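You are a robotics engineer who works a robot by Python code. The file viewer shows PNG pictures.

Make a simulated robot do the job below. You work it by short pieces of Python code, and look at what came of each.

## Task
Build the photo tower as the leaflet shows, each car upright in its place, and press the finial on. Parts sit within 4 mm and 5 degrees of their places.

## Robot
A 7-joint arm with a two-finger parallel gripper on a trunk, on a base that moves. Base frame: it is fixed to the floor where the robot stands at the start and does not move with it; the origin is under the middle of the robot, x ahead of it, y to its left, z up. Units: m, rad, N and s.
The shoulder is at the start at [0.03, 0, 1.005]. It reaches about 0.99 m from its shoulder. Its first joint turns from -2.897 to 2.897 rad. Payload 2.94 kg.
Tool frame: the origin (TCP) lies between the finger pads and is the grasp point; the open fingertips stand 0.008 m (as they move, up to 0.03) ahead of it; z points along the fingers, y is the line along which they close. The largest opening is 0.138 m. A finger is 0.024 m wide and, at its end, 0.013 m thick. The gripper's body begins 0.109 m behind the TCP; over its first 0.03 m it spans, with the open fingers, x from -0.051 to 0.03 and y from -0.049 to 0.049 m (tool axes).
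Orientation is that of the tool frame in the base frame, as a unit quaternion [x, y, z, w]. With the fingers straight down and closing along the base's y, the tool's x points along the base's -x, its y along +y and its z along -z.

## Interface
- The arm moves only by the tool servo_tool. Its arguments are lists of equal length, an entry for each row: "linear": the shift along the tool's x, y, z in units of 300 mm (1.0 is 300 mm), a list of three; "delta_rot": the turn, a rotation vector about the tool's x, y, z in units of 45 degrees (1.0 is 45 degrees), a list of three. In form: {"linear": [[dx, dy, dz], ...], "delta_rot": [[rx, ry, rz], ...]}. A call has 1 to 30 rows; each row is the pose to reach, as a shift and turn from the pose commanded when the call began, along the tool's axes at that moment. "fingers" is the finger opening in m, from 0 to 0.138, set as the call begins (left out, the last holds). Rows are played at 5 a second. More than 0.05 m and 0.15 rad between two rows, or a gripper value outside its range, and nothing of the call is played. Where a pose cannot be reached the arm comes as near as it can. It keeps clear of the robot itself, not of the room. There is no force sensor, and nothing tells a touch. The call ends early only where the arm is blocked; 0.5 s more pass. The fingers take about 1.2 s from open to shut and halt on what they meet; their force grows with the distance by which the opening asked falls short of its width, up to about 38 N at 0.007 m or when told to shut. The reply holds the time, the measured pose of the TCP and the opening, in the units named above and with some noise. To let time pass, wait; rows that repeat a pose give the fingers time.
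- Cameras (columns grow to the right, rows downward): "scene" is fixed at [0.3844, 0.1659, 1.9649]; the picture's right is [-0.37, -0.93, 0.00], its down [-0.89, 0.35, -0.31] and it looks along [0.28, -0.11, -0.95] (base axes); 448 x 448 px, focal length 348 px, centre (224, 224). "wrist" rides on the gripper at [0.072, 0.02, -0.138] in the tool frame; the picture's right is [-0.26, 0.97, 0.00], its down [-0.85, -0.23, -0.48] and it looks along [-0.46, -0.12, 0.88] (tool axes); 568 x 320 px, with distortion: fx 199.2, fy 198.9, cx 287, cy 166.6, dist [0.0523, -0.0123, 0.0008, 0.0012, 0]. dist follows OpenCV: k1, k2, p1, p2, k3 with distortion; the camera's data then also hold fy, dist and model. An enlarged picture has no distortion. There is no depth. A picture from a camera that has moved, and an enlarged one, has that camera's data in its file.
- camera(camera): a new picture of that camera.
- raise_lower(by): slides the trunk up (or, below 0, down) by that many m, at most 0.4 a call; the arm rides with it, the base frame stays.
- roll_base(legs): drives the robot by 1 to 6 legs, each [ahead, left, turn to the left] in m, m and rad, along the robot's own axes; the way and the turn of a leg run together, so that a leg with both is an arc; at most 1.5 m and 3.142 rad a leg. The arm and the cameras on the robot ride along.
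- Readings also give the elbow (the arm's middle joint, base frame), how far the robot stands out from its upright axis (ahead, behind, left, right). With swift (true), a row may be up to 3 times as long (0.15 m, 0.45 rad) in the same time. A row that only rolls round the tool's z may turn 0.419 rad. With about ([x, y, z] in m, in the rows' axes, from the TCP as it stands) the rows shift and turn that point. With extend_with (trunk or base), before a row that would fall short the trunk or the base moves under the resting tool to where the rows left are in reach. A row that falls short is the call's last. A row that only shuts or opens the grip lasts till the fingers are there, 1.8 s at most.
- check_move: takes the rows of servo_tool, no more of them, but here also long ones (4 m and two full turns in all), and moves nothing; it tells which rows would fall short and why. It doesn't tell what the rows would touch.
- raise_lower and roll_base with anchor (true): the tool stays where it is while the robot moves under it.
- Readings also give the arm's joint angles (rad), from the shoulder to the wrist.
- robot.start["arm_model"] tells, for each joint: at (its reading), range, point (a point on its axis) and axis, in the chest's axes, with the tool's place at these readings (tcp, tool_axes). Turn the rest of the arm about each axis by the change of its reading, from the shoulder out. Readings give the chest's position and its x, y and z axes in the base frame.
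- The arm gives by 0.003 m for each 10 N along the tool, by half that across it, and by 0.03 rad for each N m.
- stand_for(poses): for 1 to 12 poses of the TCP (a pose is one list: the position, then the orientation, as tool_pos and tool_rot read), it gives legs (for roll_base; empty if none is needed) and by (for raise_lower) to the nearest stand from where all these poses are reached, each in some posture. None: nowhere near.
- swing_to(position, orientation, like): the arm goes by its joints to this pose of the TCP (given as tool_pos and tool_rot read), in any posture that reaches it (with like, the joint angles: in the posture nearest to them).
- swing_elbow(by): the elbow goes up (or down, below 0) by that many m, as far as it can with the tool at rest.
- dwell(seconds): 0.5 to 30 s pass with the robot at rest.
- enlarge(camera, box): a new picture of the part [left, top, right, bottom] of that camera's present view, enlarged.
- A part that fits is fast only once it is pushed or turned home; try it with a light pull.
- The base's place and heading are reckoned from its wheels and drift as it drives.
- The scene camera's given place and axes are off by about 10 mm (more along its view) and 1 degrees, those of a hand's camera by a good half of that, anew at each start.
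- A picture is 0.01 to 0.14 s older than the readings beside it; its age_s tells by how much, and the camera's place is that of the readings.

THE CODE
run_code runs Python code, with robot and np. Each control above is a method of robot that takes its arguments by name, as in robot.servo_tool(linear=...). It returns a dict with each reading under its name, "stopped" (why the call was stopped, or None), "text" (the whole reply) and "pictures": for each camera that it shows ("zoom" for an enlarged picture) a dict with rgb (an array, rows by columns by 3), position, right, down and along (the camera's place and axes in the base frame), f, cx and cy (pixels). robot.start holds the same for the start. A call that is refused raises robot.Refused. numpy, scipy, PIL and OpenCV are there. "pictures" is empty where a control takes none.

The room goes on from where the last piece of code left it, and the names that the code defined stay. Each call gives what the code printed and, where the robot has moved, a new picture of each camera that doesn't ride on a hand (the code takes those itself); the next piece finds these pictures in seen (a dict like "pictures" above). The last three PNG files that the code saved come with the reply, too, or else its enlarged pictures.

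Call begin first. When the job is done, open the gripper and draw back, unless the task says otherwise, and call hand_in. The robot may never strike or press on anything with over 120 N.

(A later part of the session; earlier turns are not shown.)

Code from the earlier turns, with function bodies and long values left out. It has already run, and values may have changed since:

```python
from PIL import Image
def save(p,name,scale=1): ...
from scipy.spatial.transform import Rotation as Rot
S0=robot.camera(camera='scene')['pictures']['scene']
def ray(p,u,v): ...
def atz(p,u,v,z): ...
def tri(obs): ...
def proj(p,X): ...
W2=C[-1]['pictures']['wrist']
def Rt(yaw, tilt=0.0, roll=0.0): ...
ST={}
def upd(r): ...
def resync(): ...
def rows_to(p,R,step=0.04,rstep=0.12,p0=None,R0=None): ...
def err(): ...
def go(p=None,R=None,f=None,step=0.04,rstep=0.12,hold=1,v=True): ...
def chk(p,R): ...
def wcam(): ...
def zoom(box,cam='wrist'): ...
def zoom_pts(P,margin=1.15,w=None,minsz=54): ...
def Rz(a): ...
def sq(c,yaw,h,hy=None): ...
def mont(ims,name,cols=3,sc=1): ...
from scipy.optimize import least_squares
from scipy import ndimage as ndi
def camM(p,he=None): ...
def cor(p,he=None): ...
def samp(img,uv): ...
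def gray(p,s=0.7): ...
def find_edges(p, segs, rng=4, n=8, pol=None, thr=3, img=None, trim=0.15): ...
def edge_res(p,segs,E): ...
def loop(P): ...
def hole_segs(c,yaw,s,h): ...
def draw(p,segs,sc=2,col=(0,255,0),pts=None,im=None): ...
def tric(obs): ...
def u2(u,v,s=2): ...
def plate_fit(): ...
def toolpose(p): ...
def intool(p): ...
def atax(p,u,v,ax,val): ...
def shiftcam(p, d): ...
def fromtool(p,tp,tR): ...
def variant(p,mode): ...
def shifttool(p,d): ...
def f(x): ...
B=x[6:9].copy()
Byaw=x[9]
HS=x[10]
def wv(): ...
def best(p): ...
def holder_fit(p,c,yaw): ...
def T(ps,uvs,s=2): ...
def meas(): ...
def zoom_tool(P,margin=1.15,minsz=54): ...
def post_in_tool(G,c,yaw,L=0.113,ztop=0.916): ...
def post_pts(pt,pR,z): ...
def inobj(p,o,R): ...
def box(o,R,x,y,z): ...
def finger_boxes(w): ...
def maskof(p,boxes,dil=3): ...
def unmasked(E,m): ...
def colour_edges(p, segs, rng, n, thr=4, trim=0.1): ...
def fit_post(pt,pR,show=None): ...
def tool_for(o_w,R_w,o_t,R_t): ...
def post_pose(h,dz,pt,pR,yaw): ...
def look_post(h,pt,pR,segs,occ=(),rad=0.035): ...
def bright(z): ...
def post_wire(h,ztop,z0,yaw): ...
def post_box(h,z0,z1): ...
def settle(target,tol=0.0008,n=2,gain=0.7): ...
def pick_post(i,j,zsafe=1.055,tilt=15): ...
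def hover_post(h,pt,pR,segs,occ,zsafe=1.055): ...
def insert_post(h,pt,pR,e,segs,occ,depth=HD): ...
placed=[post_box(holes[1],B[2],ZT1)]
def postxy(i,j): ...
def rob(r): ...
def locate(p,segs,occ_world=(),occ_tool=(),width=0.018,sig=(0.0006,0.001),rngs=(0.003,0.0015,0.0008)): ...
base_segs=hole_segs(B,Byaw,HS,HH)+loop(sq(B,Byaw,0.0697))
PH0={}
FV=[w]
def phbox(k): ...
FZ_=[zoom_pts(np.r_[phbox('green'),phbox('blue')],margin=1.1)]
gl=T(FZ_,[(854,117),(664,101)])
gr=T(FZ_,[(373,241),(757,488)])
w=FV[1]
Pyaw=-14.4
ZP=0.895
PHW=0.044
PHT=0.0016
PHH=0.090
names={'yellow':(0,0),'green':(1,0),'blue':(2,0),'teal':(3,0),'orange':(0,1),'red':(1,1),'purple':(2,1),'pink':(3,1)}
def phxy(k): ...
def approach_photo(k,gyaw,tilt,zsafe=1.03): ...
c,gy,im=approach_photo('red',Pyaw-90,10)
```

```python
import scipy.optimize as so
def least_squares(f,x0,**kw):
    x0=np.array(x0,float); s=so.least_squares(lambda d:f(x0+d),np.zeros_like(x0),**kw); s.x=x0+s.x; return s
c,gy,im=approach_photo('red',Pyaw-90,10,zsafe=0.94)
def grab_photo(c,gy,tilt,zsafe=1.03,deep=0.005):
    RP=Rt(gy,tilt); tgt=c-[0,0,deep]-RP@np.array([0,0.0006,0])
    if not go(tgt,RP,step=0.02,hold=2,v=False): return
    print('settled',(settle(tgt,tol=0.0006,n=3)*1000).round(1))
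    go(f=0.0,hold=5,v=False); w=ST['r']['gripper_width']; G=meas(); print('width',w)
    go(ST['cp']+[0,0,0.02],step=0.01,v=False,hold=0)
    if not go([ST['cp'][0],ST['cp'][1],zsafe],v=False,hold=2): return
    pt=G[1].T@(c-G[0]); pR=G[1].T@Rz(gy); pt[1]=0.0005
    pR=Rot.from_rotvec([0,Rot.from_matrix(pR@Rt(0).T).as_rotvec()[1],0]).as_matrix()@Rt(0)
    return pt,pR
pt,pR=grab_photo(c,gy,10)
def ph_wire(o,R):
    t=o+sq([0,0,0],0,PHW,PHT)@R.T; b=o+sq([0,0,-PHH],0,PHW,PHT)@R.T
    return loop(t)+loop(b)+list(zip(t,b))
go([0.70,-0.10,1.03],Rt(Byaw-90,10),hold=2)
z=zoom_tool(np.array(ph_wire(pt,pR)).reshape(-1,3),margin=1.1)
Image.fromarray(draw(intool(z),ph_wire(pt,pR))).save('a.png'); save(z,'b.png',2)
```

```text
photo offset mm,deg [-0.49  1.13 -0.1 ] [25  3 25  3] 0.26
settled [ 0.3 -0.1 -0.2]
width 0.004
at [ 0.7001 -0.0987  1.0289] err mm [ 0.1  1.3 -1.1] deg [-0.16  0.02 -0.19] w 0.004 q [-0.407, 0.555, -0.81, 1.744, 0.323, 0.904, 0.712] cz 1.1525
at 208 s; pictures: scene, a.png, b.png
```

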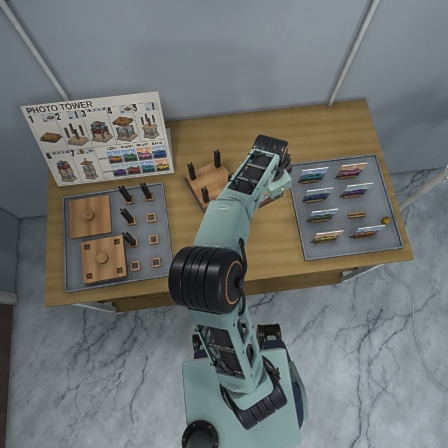

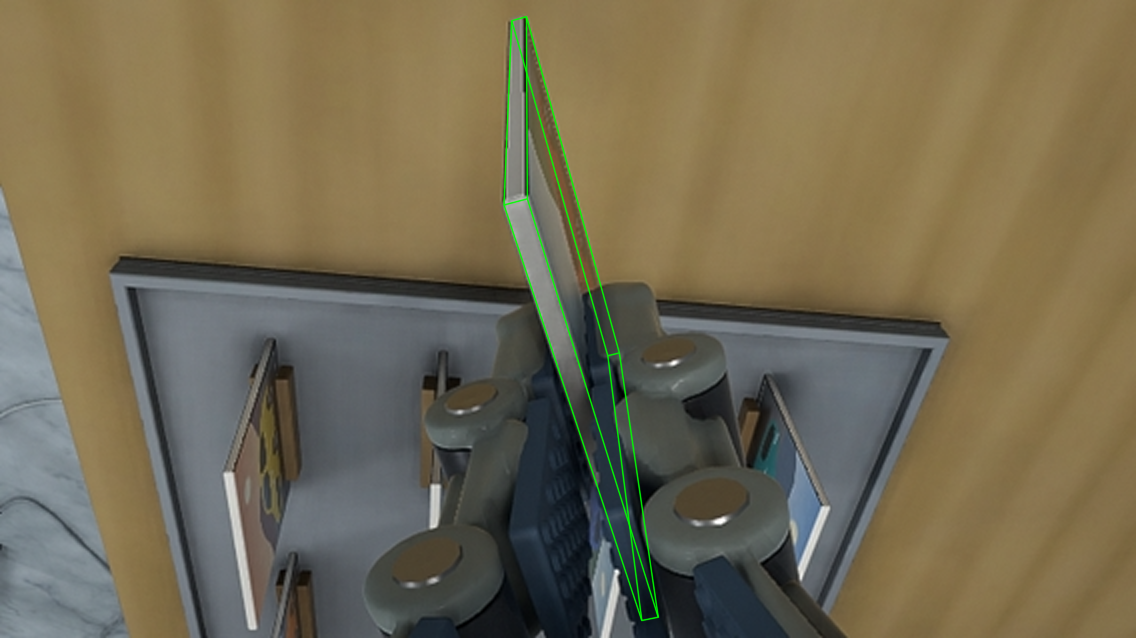

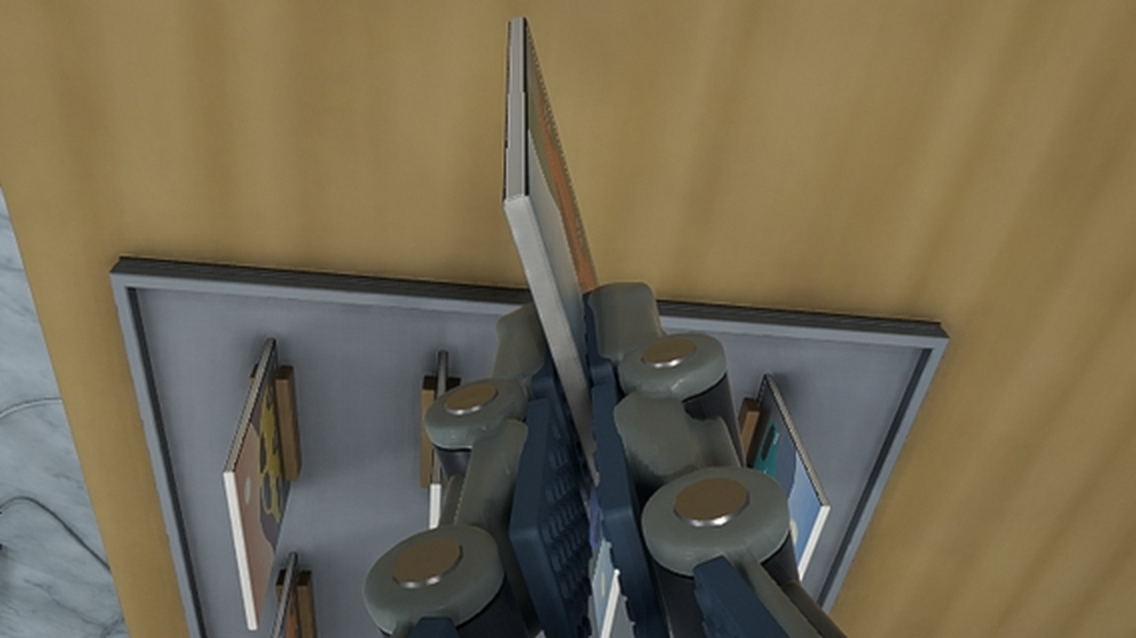

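```python
PHT=0.0019; ZT1=0.929
def fit_photo(pt,pR):
    P=pt+np.array([[-PHW,0,0],[-PHW,0,-PHH],[0,0,0],[0,0,-PHH]])@pR.T
    z=zoom_tool(P,margin=1.1); zc=intool(z); m=maskof(zc,finger_boxes(0.004),2)
    def pose(x): return pt+pR@x[:3], pR@Rot.from_rotvec(x[3:]).as_matrix()
    a,t,H=PHW,PHT,PHH
    L=[([-a,-t,-0.003],[-a,-t,-H+0.003]),([-a+0.002,-t,0],[0,-t,0]),([-a+0.002,t,-H],[0,t,-H]),([-a,-0.001,-H],[-a,0.001,-H]),([-a,t,-0.003],[-a,t,-H+0.003])]
    def sg(x):
        o,R=pose(x); return [(o+R@np.array(a),o+R@np.array(b)) for a,b in L]
    x=np.zeros(6)
    for rg in(6,3,2):
        S=sg(x)
        E=colour_edges(zc,S[:3],rg,20,trim=0.05)+[(3,q) for i,q in colour_edges(zc,S[3:4],rg*1.5,4,trim=0.2)]
        E=unmasked(E,m)
        x=least_squares(lambda x:np.r_[rob(edge_res(zc,sg(x),E)/1.0),x/[0.001,0.001,0.0005,0.005,0.005,0.005]],x,x_scale=1e-3).x
    print('in-hand',(x*1000).round(2),'rms',np.std(edge_res(zc,sg(x),E)).round(2),np.bincount([e[0] for e in E]))
    return pose(x)+(draw(zc,sg(x),pts=[e[1] for e in E]),)
pt,pR,im=fit_photo(pt,pR); Image.fromarray(im).save('a.png')
def post_top_segs(h,ztop):
    S=[]
    for c in sq([h[0],h[1],ztop-0.0008],Byaw,0.0058): S+=loop(sq(c,Byaw,0.003))
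    return S+loop(sq([h[0],h[1],ztop],Byaw,0.00355))
SIDE={'front':(-1,0),'back':(1,0),'left':(0,1),'right':(0,-1)}
def side_mid(s,C): return np.array(C)+Rz(Byaw)@np.array([SIDE[s][0]*HS,SIDE[s][1]*HS,0])
def photo_pose(mid,gy,zbot,pt,pR): return tool_for([mid[0],mid[1],zbot+PHH],Rz(gy),pt,pR)
mid=side_mid('front',B); gy=Byaw-90
p,R=photo_pose(mid,gy,ZT1+0.008,pt,pR); print(p,chk(p,R))
go([0.72,-0.08,p[2]+0.01],R,v=False); go(p+[0,0,0.01],R,v=False); go(p,R,hold=2)
def look_photo(mid,gy,ztop,pt,pR,segs,occ,detail=True):
    near=mid-Rz(gy)@[HS,0,0]; far=mid+Rz(gy)@[HS,0,0]
    z=zoom_pts(np.r_[sq([mid[0],mid[1],ztop],gy,0.06,0.02),sq(mid,gy,0.075,0.03)],margin=1.0)
    held=box(pt,pR,(-PHW,PHW),(-PHT,PHT),(-PHH,0))
    Lc=locate(z,segs,occ,[held],width=0.004)
    o=Lc['p']+Lc['R']@pt; Rw=Lc['R']@pR; bot=o+Rw@[0,0,-PHH]
    e=bot-[mid[0],mid[1],ztop]; ang=np.degrees(Rot.from_matrix(Rz(gy).T@Rw).as_rotvec())
    print('bottom-slot mm (along,across,up)',(Rz(gy).T@e*1000).round(2),'ang',ang.round(2),'n',len(Lc['E']),'rms',round(Lc['rms'],2),'d',(Lc['d']*1000).round(1))
    W=post_top_segs(near,ztop)+post_top_segs(far,ztop)
    im=draw(Lc['cam'],segs+W,pts=[q[1] for q in Lc['E']]); im=draw(Lc['cam'],ph_wire(o,Rw)[4:8],im=im,col=(255,255,0))
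    ims=[im]
    if detail:
        zz=zoom_pts(sq([near[0],near[1],ztop],gy,0.012),w=z['w']); cam=cor(fromtool(zz,Lc['p'],Lc['R']))
        ims.append(draw(cam,ph_wire(o,Rw)[4:8],im=draw(cam,W),col=(255,255,0))); ims.append(zz)
    return e,Rw,ims
e,Rw,ims=look_photo(mid,gy,ZT1,pt,pR,base_segs,placed)
Image.fromarray(ims[0]).save('b.png');Image.fromarray(ims[1]).save('c.png')
```

```text
in-hand [ 0.52 -0.02  0.07 -5.16  5.19 -7.71] rms 0.46 [20  6 20  4]
[0.8292 0.0257 1.0209] every row is in reach
at [0.8296 0.0277 1.0206] err mm [ 0.4  2.  -0.3] deg [-0.19  0.13 -0.21] w 0.004 q [-0.548, 0.77, -0.728, 1.389, 0.356, 1.077, 1.026] cz 1.1525
bottom-slot mm (along,across,up) [-1.51 -0.26  8.69] ang [-0.11 -0.08 -0.08] n 76 rms 0.09 d [-0.1 -0.3  1.  -0.4 -0.2 -0.1]
at 210 s; pictures: scene, a.png, b.png, c.png
```

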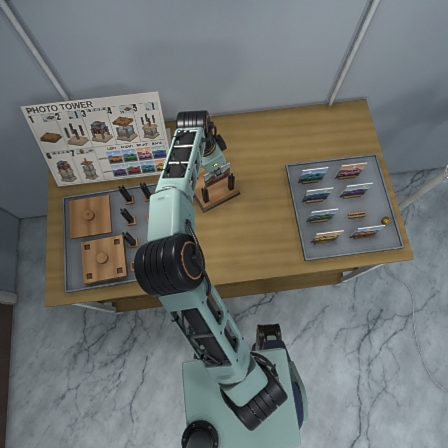

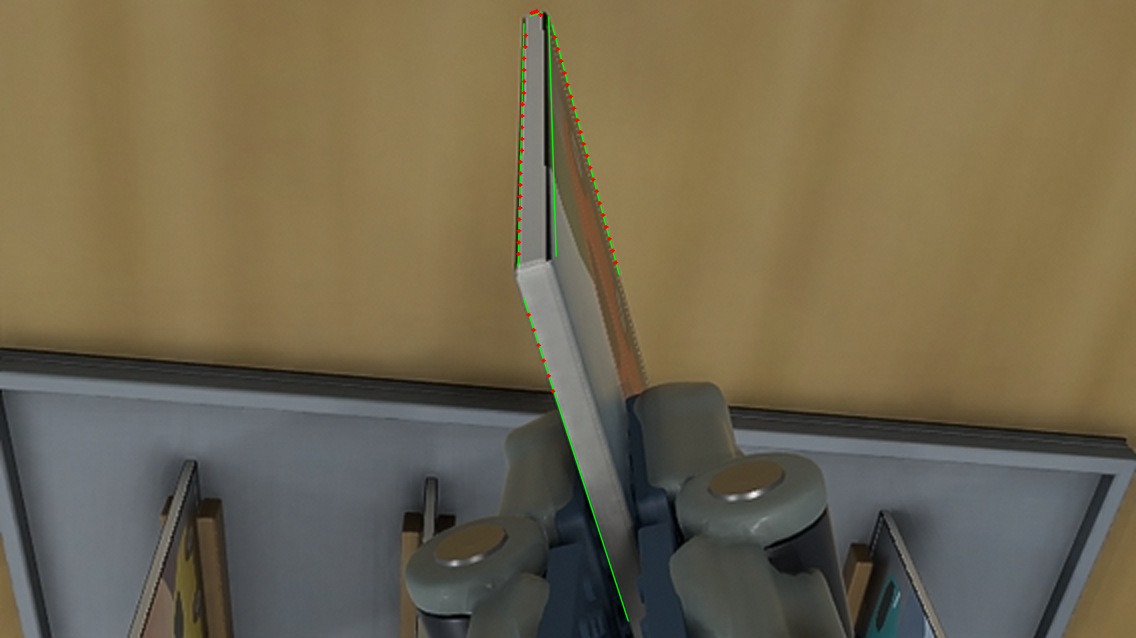

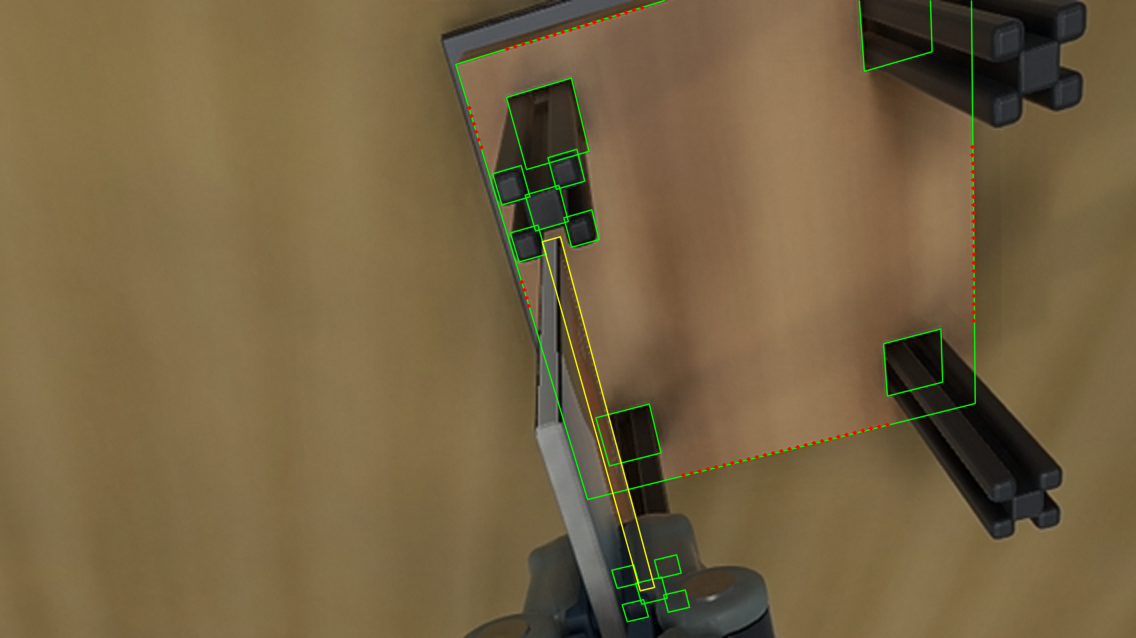

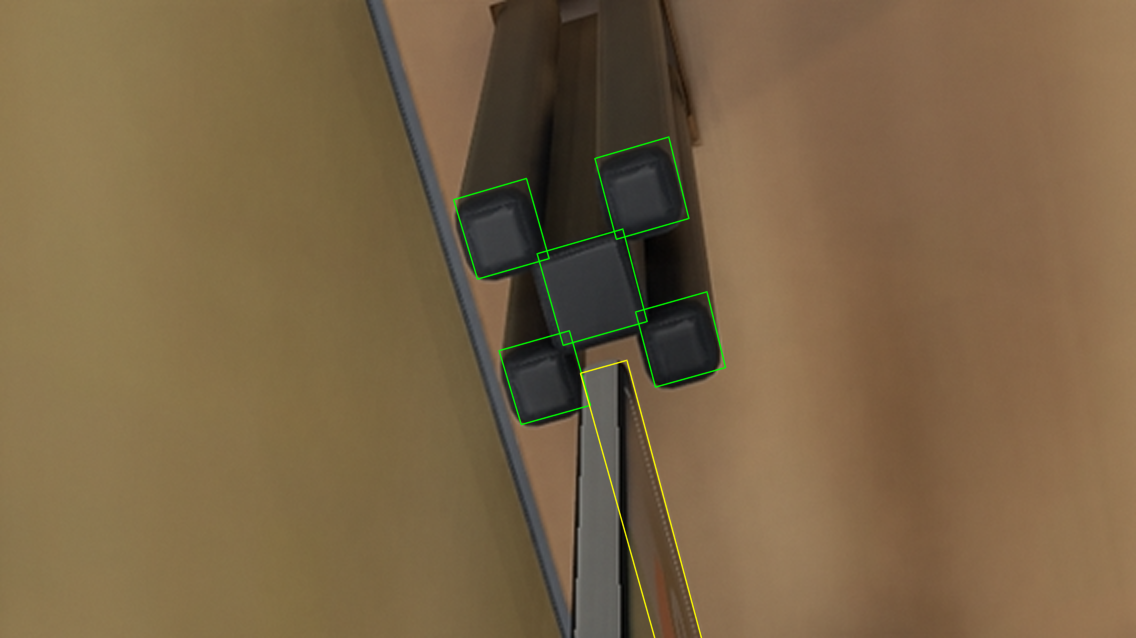

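```python
def fit_photo(pt,pR):
    P=pt+np.array([[-PHW,0,0],[-PHW,0,-PHH],[-0.005,0,0]])@pR.T
    z=zoom_tool(P,margin=1.1); zc=intool(z); m=maskof(zc,finger_boxes(0.004),0)
    g=ndi.gaussian_filter(z['rgb'].min(2).astype(float),0.6)
    def pose(x): return pt+pR@x[:3], pR@Rot.from_rotvec(x[3:6]).as_matrix()
    a,H=PHW,PHH
    def sg(x):
        t=0.0014+x[6]; t2=0.0017+x[7]; t3=0.0018
        L=[([-a,-t,-0.003],[-a,-t,-H+0.002]),([-a,t,-H+0.002],[-a,t,-0.003]),([-a+0.002,-t2,0],[-0.008,-t2,0]),([-a,-0.001,-H],[-a,0.001,-H]),([-a+0.002,t3,-H],[0,t3,-H])]
        o,R=pose(x); return [(o+R@np.array(a_),o+R@np.array(b)) for a_,b in L]
    x=np.zeros(8)
    for rg in(6,3,2):
        S=sg(x)
        E=find_edges(zc,S[:3],rng=rg,n=20,img=g,pol=[1,1,-1],trim=0.03,thr=6)
        E+=[(3,q) for i,q in colour_edges(zc,S[3:4],rg*1.5,4,trim=0.2)]+[(4,q) for i,q in colour_edges(zc,S[4:5],rg,8,trim=0.05)]
        E=unmasked(E,m)
        x=least_squares(lambda x:np.r_[rob(edge_res(zc,sg(x),E)/1.2),x/[0.001,0.001,0.0005,0.005,0.003,0.003,0.0003,0.0003]],x,x_scale=1e-3).x
    print('in-hand',(x*1000).round(2),'rms',np.std(edge_res(zc,sg(x),E)).round(2),np.bincount([e[0] for e in E]))
    return pose(x)+(draw(zc,sg(x),pts=[e[1] for e in E]),)
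pt0=pt.copy(); pt0[1]=0.0005
pR0=Rot.from_rotvec([0,Rot.from_matrix(pR@Rt(0).T).as_rotvec()[1],0]).as_matrix()@Rt(0)
pt,pR,im=fit_photo(pt0,pR0); Image.fromarray(im).save('a.png')
```

```text
in-hand [-0.58 -0.05 -0.05 -2.02  0.42 -0.04 -0.03 -0.06] rms 0.19 [20 20  8  0  8]
at 210 s; pictures: a.png
```

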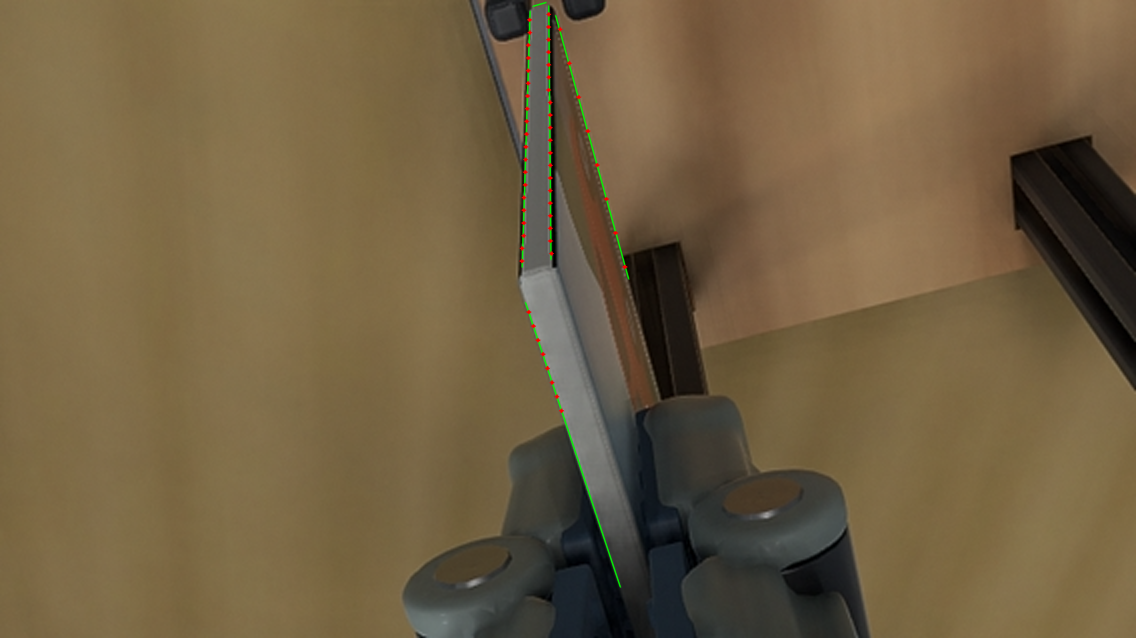

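```python
import inspect
_zt=zoom_tool
def fit_photo(pt,pR):
    P=pt+np.array([[-PHW-0.005,0,0],[-PHW-0.005,0,-PHH],[-0.005,0,0]])@pR.T
    z=zoom_tool(P,margin=1.2); zc=intool(z); m=maskof(zc,finger_boxes(0.004),0)
    g=ndi.gaussian_filter(z['rgb'].min(2).astype(float),0.6)
    def pose(x): return pt+pR@x[:3], pR@Rot.from_rotvec(x[3:6]).as_matrix()
    a,H=PHW,PHH
    def sg(x):
        t=0.0014+x[6]; t2=0.00165+x[7]; t3=0.0018
        L=[([-a,-t,-0.003],[-a,-t,-H+0.002]),([-a,t,-H+0.002],[-a,t,-0.003]),([-a+0.002,-t2,0],[-0.008,-t2,0]),([-a,-0.001,-H],[-a,0.001,-H]),([-a+0.002,t3,-H],[0,t3,-H])]
        o,R=pose(x); return [(o+R@np.array(a_),o+R@np.array(b)) for a_,b in L]
    x=np.zeros(8)
    for rg in(6,3,2):
        S=sg(x)
        E=find_edges(zc,S[:3],rng=rg,n=20,img=g,pol=[1,1,-1],trim=0.03,thr=6)
        E+=[(3,q) for i,q in colour_edges(zc,S[3:4],rg*1.5,6,trim=0.25)]+[(4,q) for i,q in colour_edges(zc,S[4:5],rg,8,trim=0.05)]
        E=unmasked(E,m)
        x=least_squares(lambda x:np.r_[rob(edge_res(zc,sg(x),E)/1.2),x/[0.001,0.001,0.0005,0.005,0.003,0.003,0.0003,0.0003]],x,x_scale=1e-3).x
    print('in-hand',(x*1000).round(2),'rms',np.std(edge_res(zc,sg(x),E)).round(2),np.bincount([e[0] for e in E]))
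    return pose(x)+(draw(zc,sg(x),pts=[e[1] for e in E]),)
pt,pR,im=fit_photo(pt0,pR0); Image.fromarray(im).save('a.png')
e,Rw,ims=look_photo(mid,gy,ZT1,pt,pR,base_segs,placed,detail=False)
def correct(e,Rw,Rtgt,up,o_t,gain=0.8,rot=True):
    # shift so that the error e goes to (0,0,up); turn about the point o_t (tool frame)
    dR=Rot.from_matrix(Rtgt@Rw.T).as_rotvec()*(gain if rot else 0); R=Rot.from_rotvec(dR).as_matrix()@ST['cR']
    p=ST['cp']+ST['cR']@o_t-R@o_t-np.r_[e[:2]*gain,e[2]-up]
    return go(p,R,step=0.004,hold=2,v=False)
bot_t=pt+pR@[0,0,-PHH]
correct(e,Rw,Rz(gy),0.002,bot_t)
e,Rw,ims=look_photo(mid,gy,ZT1,pt,pR,base_segs,placed)
Image.fromarray(ims[1]).save('b.png')
```

```text
in-hand [-1.37  0.15 -0.05 -2.87  1.94 -1.68 -0.05  0.24] rms 0.27 [20 20  8  6  8]
bottom-slot mm (along,across,up) [-3.05  0.1   8.64] ang [0.02 0.03 0.27] n 75 rms 0.09 d [-0.1 -0.3  1.  -0.4 -0.2 -0.1]
bottom-slot mm (along,across,up) [0.05 0.03 2.17] ang [ 0.12 -0.07  0.17] n 80 rms 0.08 d [ 0.7  0.4  0.4  0.1 -0.4  0.2]
at 211 s; pictures: scene, a.png, b.png
```

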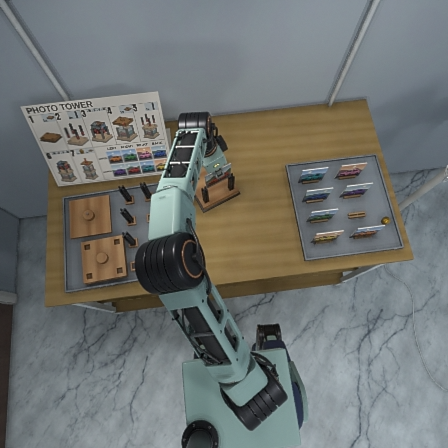

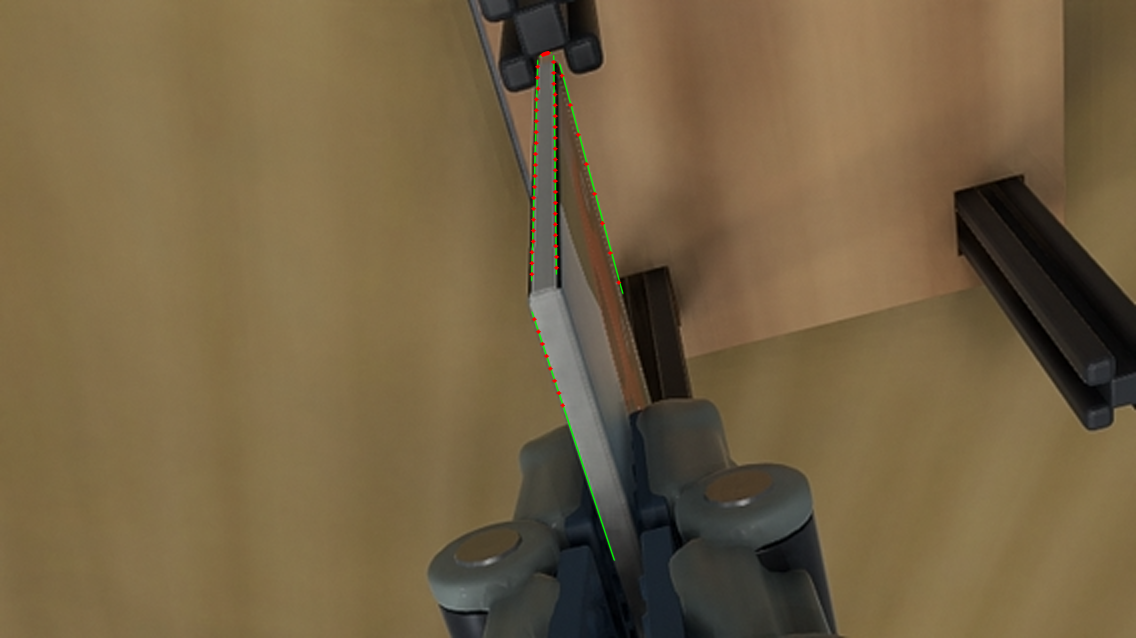

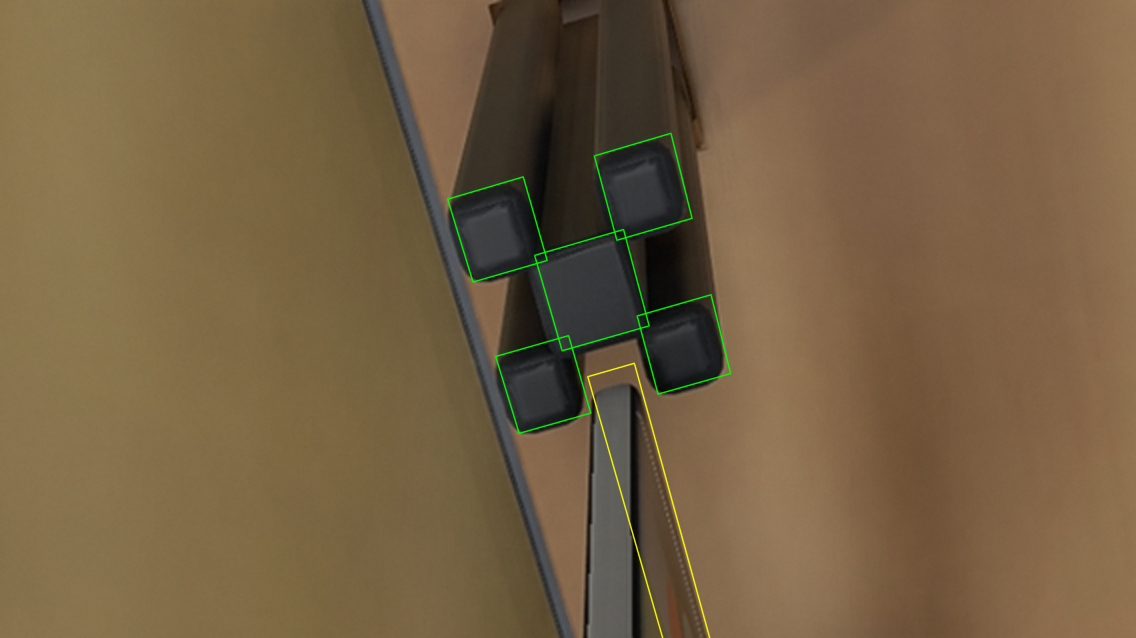

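```python
pt,pR,im=fit_photo(pt0,pR0)
e,Rw,ims=look_photo(mid,gy,ZT1,pt,pR,base_segs,placed,detail=False)
bot_t=pt+pR@[0,0,-PHH]
correct(e-Rz(gy)@[0.0002,-0.0001,0],Rw,Rz(gy),0.002,bot_t,gain=0.7)
e,Rw,ims=look_photo(mid,gy,ZT1,pt,pR,base_segs,placed)
Image.fromarray(ims[1]).save('b.png')
```

```text
in-hand [-0.37 -0.13 -0.03 -1.6   0.23 -0.38 -0.03 -0.05] rms 0.25 [20 20  8  6  8]
bottom-slot mm (along,across,up) [ 1.2  -0.13  2.19] ang [ 0.19 -0.17  0.25] n 80 rms 0.08 d [ 0.7  0.4  0.4  0.2 -0.4  0.2]
bottom-slot mm (along,across,up) [1.18 0.15 1.6 ] ang [ 0.15 -0.22 -0.12] n 78 rms 0.08 d [ 0.2  0.4  0.6  0.  -0.2 -0.1]
at 212 s; pictures: scene, b.png
```

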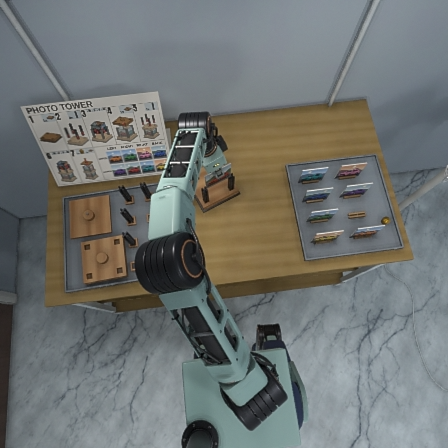

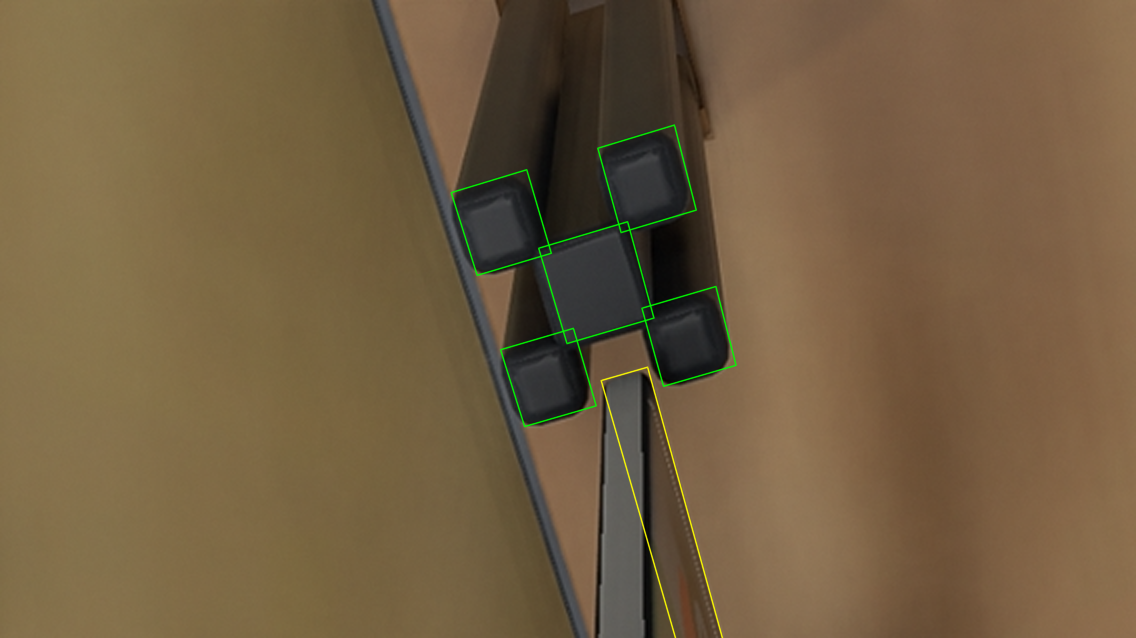

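```python
for k in range(3):
    el=Rz(gy).T@e
    if abs(el[0])<0.0007 and abs(el[1])<0.0005: break
    correct(e,Rw,Rz(gy),e[2],bot_t,gain=0.7,rot=False)
    e,Rw,ims=look_photo(mid,gy,ZT1,pt,pR,base_segs,placed)
Image.fromarray(ims[1]).save('a.png')
el=Rz(gy).T@e
if abs(el[0])<0.0009 and abs(el[1])<0.0007:
    go(ST['cp']-[0,0,e[2]+0.005],step=0.002,hold=2)
    e,Rw,ims=look_photo(mid,gy,ZT1,pt,pR,base_segs,placed)
    Image.fromarray(ims[1]).save('b.png')
    s=zoom([185,150,250,215],'scene'); save(s,'c.png',2)
```

```text
bottom-slot mm (along,across,up) [0.26 0.65 1.27] ang [ 0.18 -0.2  -0.19] n 78 rms 0.08 d [-0.1  0.9  0.8  0.3 -0.1  0. ]
bottom-slot mm (along,across,up) [ 0.72 -0.67  1.44] ang [ 0.16 -0.13 -0.19] n 79 rms 0.08 d [-0.1  0.9  0.9  0.3 -0.1 -0. ]
bottom-slot mm (along,across,up) [-0.27 -0.09  1.29] ang [ 0.16 -0.18 -0.2 ] n 80 rms 0.09 d [-0.3  1.1  0.6  0.4  0.   0.1]
at [0.8294 0.0246 1.0055] err mm [ 0.1 -0.8 -2.3] deg [-0.18  0.02 -0.23] w 0.004 q [-0.541, 0.789, -0.719, 1.398, 0.367, 1.051, 1.028] cz 1.1525
bottom-slot mm (along,across,up) [ 0.12  0.01 -6.32] ang [ 0.17 -0.13 -0.18] n 73 rms 0.15 d [-0.5  0.6  0.4  0.1  0.2 -0.1]
at 215 s; pictures: scene, a.png, b.png, c.png
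```

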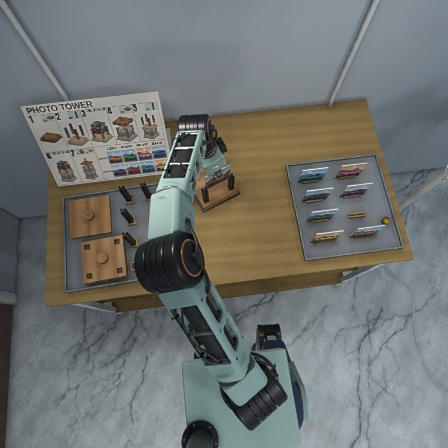

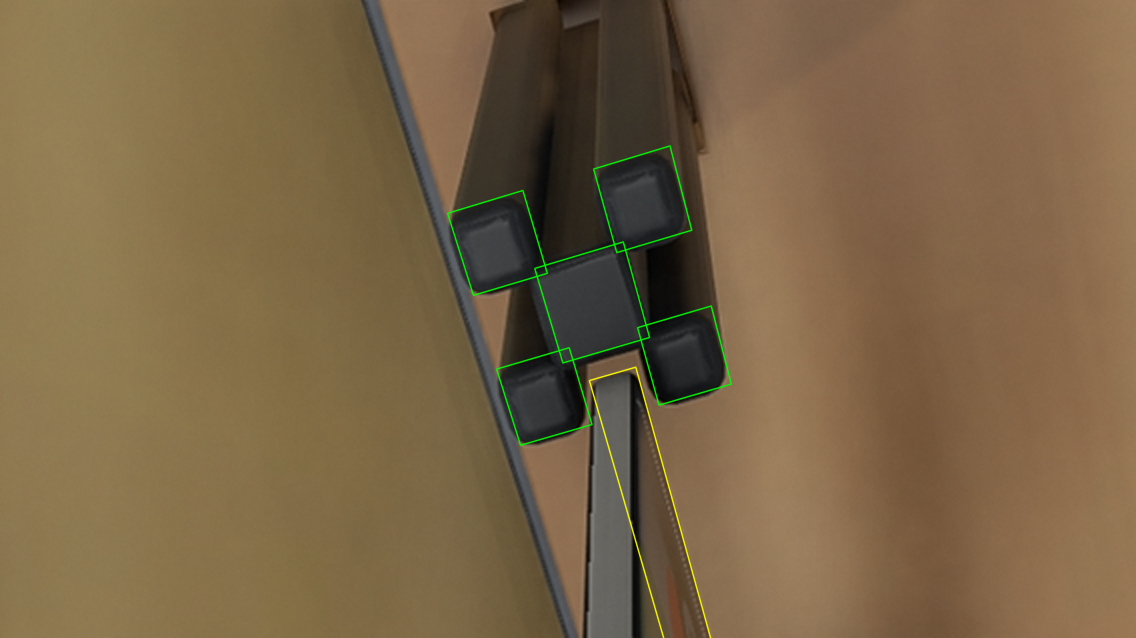

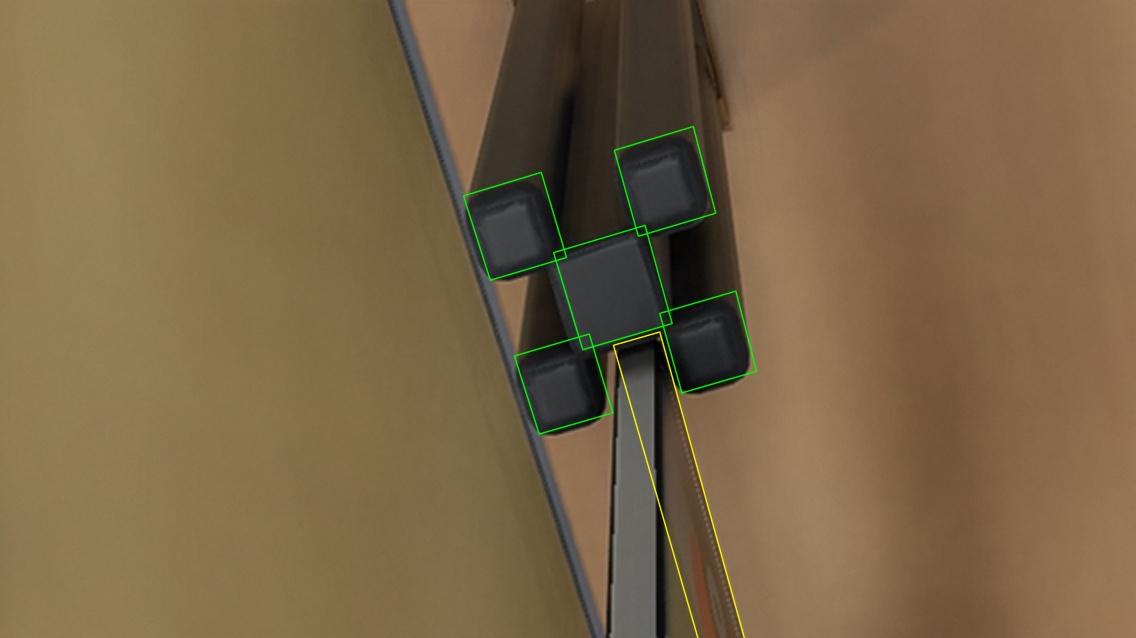

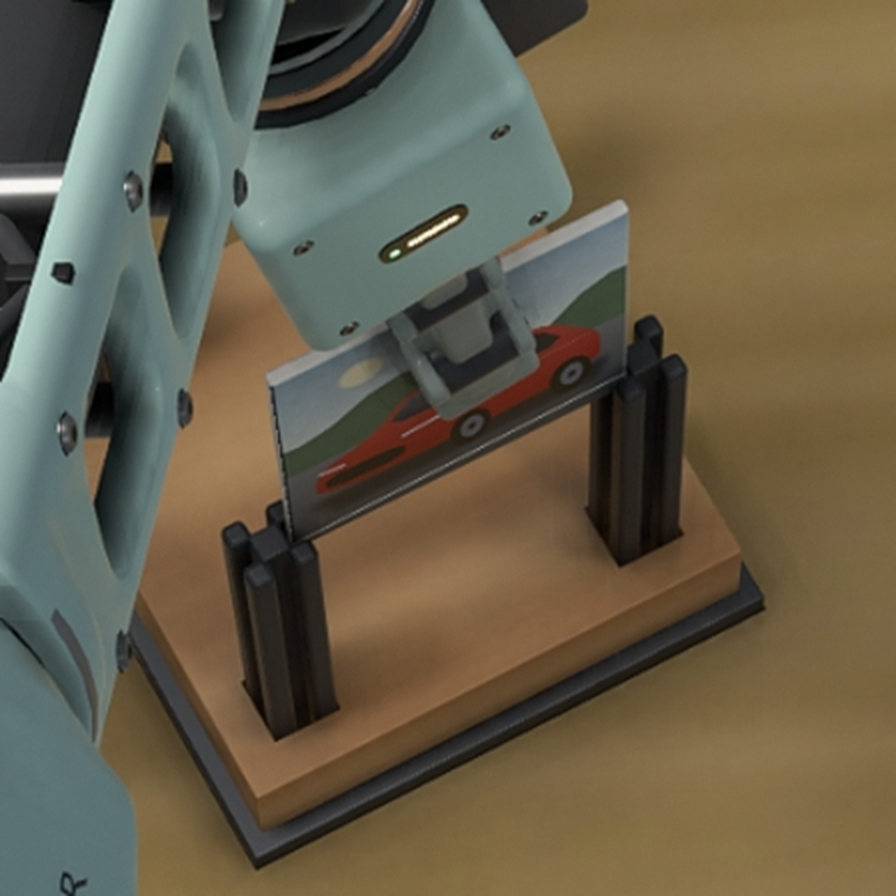

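```python
def slide_photo(mid,gy,ztop,pt,pR,segs,occ,e,zfloor):
    D=zfloor-ztop
    for tz in (-0.02,-0.045,-0.07,D+0.004):
        if not go(ST['cp']-np.r_[e[:2]*0.5,e[2]-tz],step=0.004,hold=2,v=False): return False,None
        e,Rw,ims=look_photo(mid,gy,ztop,pt,pR,segs,occ,detail=False)
        if abs(e[2]-tz)>0.003 or np.linalg.norm(e[:2])>0.0025: print('OFF'); return False,ims
    go(ST['cp']-np.r_[e[:2]*0.5,e[2]-D+0.001],step=0.002,hold=2)
    e,Rw,ims=look_photo(mid,gy,ztop,pt,pR,segs,occ,detail=False)
    if e[2]>D+0.002: print('HIGH'); return False,ims
    go(f=0.025,hold=4,v=False); go(ST['cp']+[0,0,0.06],step=0.015,hold=2,v=False)
    z=zoom_pts(np.r_[sq([mid[0],mid[1],ztop],gy,0.06,0.02),sq(mid,gy,0.075,0.03)],margin=1.0)
    Lc=locate(z,segs,list(occ)+[box([mid[0],mid[1],zfloor],Rz(gy),(-PHW,PHW),(-PHT,PHT),(0,PHH))],width=0.025)
    ims.append(draw(Lc['cam'],ph_wire(np.array([mid[0],mid[1],zfloor+PHH]),Rz(gy))))
    return True,ims
ok,ims=slide_photo(mid,gy,ZT1,pt,pR,base_segs,placed,e,B[2]); print(ok)
Image.fromarray(ims[0]).save('a.png'); Image.fromarray(ims[-1]).save('b.png')
```

```text
bottom-slot mm (along,across,up) [  0.5   -0.09 -19.14] ang [ 0.12 -0.1  -0.21] n 73 rms 0.12 d [-0.2  0.3  0.4 -0.1  0.  -0.2]
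bottom-slot mm (along,across,up) [ -0.34   0.7  -44.69] ang [ 0.07 -0.15 -0.22] n 62 rms 0.1 d [ 1.   0.4  1.2 -0.1 -0.7 -0.2]
bottom-slot mm (along,across,up) [ -0.15   0.43 -69.81] ang [ 0.11 -0.12 -0.19] n 58 rms 0.09 d [ 0.1  0.2  1.  -0.1 -0.3  0. ]
bottom-slot mm (along,across,up) [ -0.2   -0.61 -91.63] ang [ 0.15 -0.14 -0.07] n 60 rms 0.09 d [ 0.5  0.   0.7 -0.1 -0.3 -0.3]
at [0.8291 0.0249 0.9178] err mm [-0.  -0.4  1.6] deg [-0.01 -0.12 -0.06] w 0.004 q [-0.515, 0.908, -0.667, 1.457, 0.443, 0.885, 0.997] cz 1.1518
bottom-slot mm (along,across,up) [ -0.15  -0.47 -94.56] ang [ 0.19  0.07 -0.06] n 59 rms 0.08 d [-0.2  0.4  0.3  0.  -0.  -0.1]
True
at 226 s; pictures: scene, a.png, b.png
```

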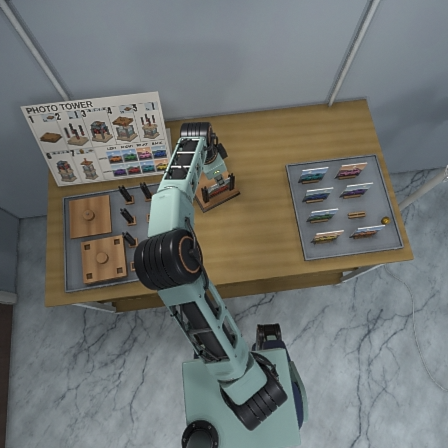

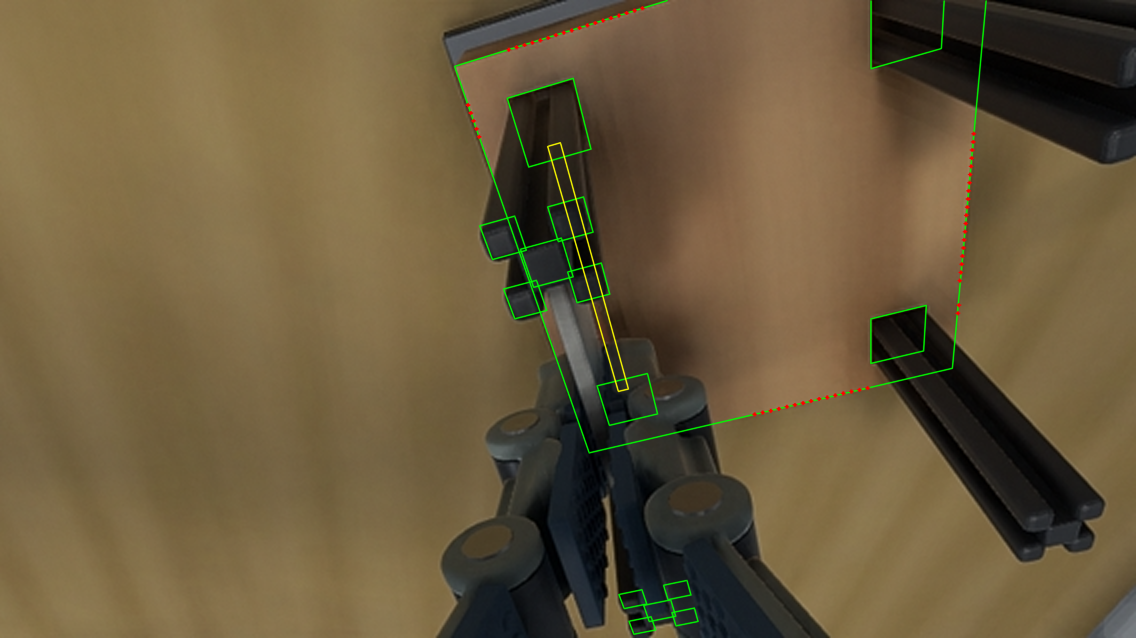

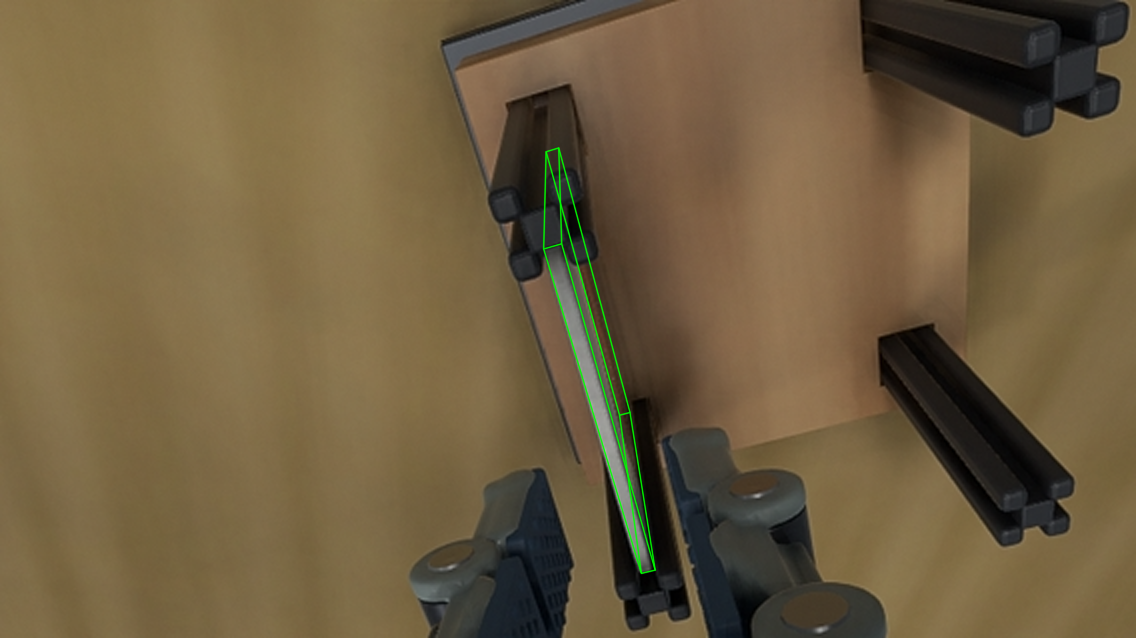

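```python
def ph_box(mid,gy,zfloor): return box([mid[0],mid[1],zfloor],Rz(gy),(-PHW,PHW),(-PHT,PHT),(0,PHH))
placed.append(ph_box(mid,gy,B[2]))
def align_photo(mid,gy,ztop,pt,pR,segs,occ):
    p,R=photo_pose(mid,gy,ztop+0.008,pt,pR)
    t=chk(p+[0,0,0.012],R)
    if t!='every row is in reach': print(t); return
    if not go([ST['cp'][0],ST['cp'][1],p[2]+0.012],R,v=False): return
    if not go(p+[0,0,0.012],R,v=False): return
    if not go(p,R,step=0.006,hold=2): return
    e,Rw,ims=look_photo(mid,gy,ztop,pt,pR,segs,occ,detail=False); bot_t=pt+pR@[0,0,-PHH]
    correct(e,Rw,Rz(gy),0.002,bot_t)
    for k in range(5):
        e,Rw,ims=look_photo(mid,gy,ztop,pt,pR,segs,occ); el=Rz(gy).T@e
        if abs(el[0])<0.0007 and abs(el[1])<0.0005: break
        correct(e,Rw,Rz(gy),0.002,bot_t,gain=0.6,rot=False)
    return e,ims
def enter_photo(mid,gy,ztop,pt,pR,segs,occ,e):
    go(ST['cp']-[0,0,e[2]+0.005],step=0.002,hold=2)
    return look_photo(mid,gy,ztop,pt,pR,segs,occ)
c,g0,im0=approach_photo('teal',Pyaw-90,15)
pt,pR=grab_photo(c,g0,15)
gy=Byaw; mid=side_mid('right',B)
go([0.70,-0.10,1.035],Rt(gy,15),hold=2)
pt,pR,im=fit_photo(pt,pR)
mont([im0,im],'a.png',2,0.6)
e,ims=align_photo(mid,gy,ZT1,pt,pR,base_segs,placed)
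Image.fromarray(ims[0]).save('b.png');Image.fromarray(ims[1]).save('c.png')
```

```text
photo offset mm,deg [-1.78  2.43  0.03] [25  3 25  3] 0.28
settled [-0.2 -0.3 -0.3]
width 0.004
at [ 0.7004 -0.1001  1.0346] err mm [ 0.4 -0.1 -0.4] deg [-0.1   0.03 -0.11] w 0.004 q [0.194, 0.374, -0.216, 1.838, 0.368, 0.78, -1.004] cz 1.154
in-hand [ 1.9  -0.12  0.13 -2.32 -1.25 -0.11 -0.02 -0.04] rms 0.29 [20 20  6  6  8]
at [ 0.8834 -0.0189  1.0222] err mm [0.2 0.5 0. ] deg [-0.24  0.02 -0.11] w 0.004 q [-0.059, 0.716, -0.215, 1.309, 0.321, 0.916, -0.63] cz 1.1535
bottom-slot mm (along,across,up) [-0.68  0.46  8.76] ang [-0.23  0.17 -0.25] n 77 rms 0.07 d [-0.4  0.8  0.4  0.5  0.1 -0.1]
bottom-slot mm (along,across,up) [ 0.75 -0.46  1.5 ] ang [ 0.11 -0.06  0.22] n 75 rms 0.09 d [ 0.2 -0.6  0.5 -0.2 -0.3 -0.2]
bottom-slot mm (along,across,up) [ 0.54 -0.79  1.63] ang [ 0.06 -0.04  0.2 ] n 75 rms 0.1 d [ 0.1 -0.6  0.6 -0.2 -0.3 -0.2]
bottom-slot mm (along,across,up) [0.14 0.29 2.54] ang [ 0.19 -0.01  0.18] n 81 rms 0.1 d [-0.8  0.1  0.1  0.1  0.2 -0.2]
at 247 s; pictures: scene, a.png, b.png, c.png
```

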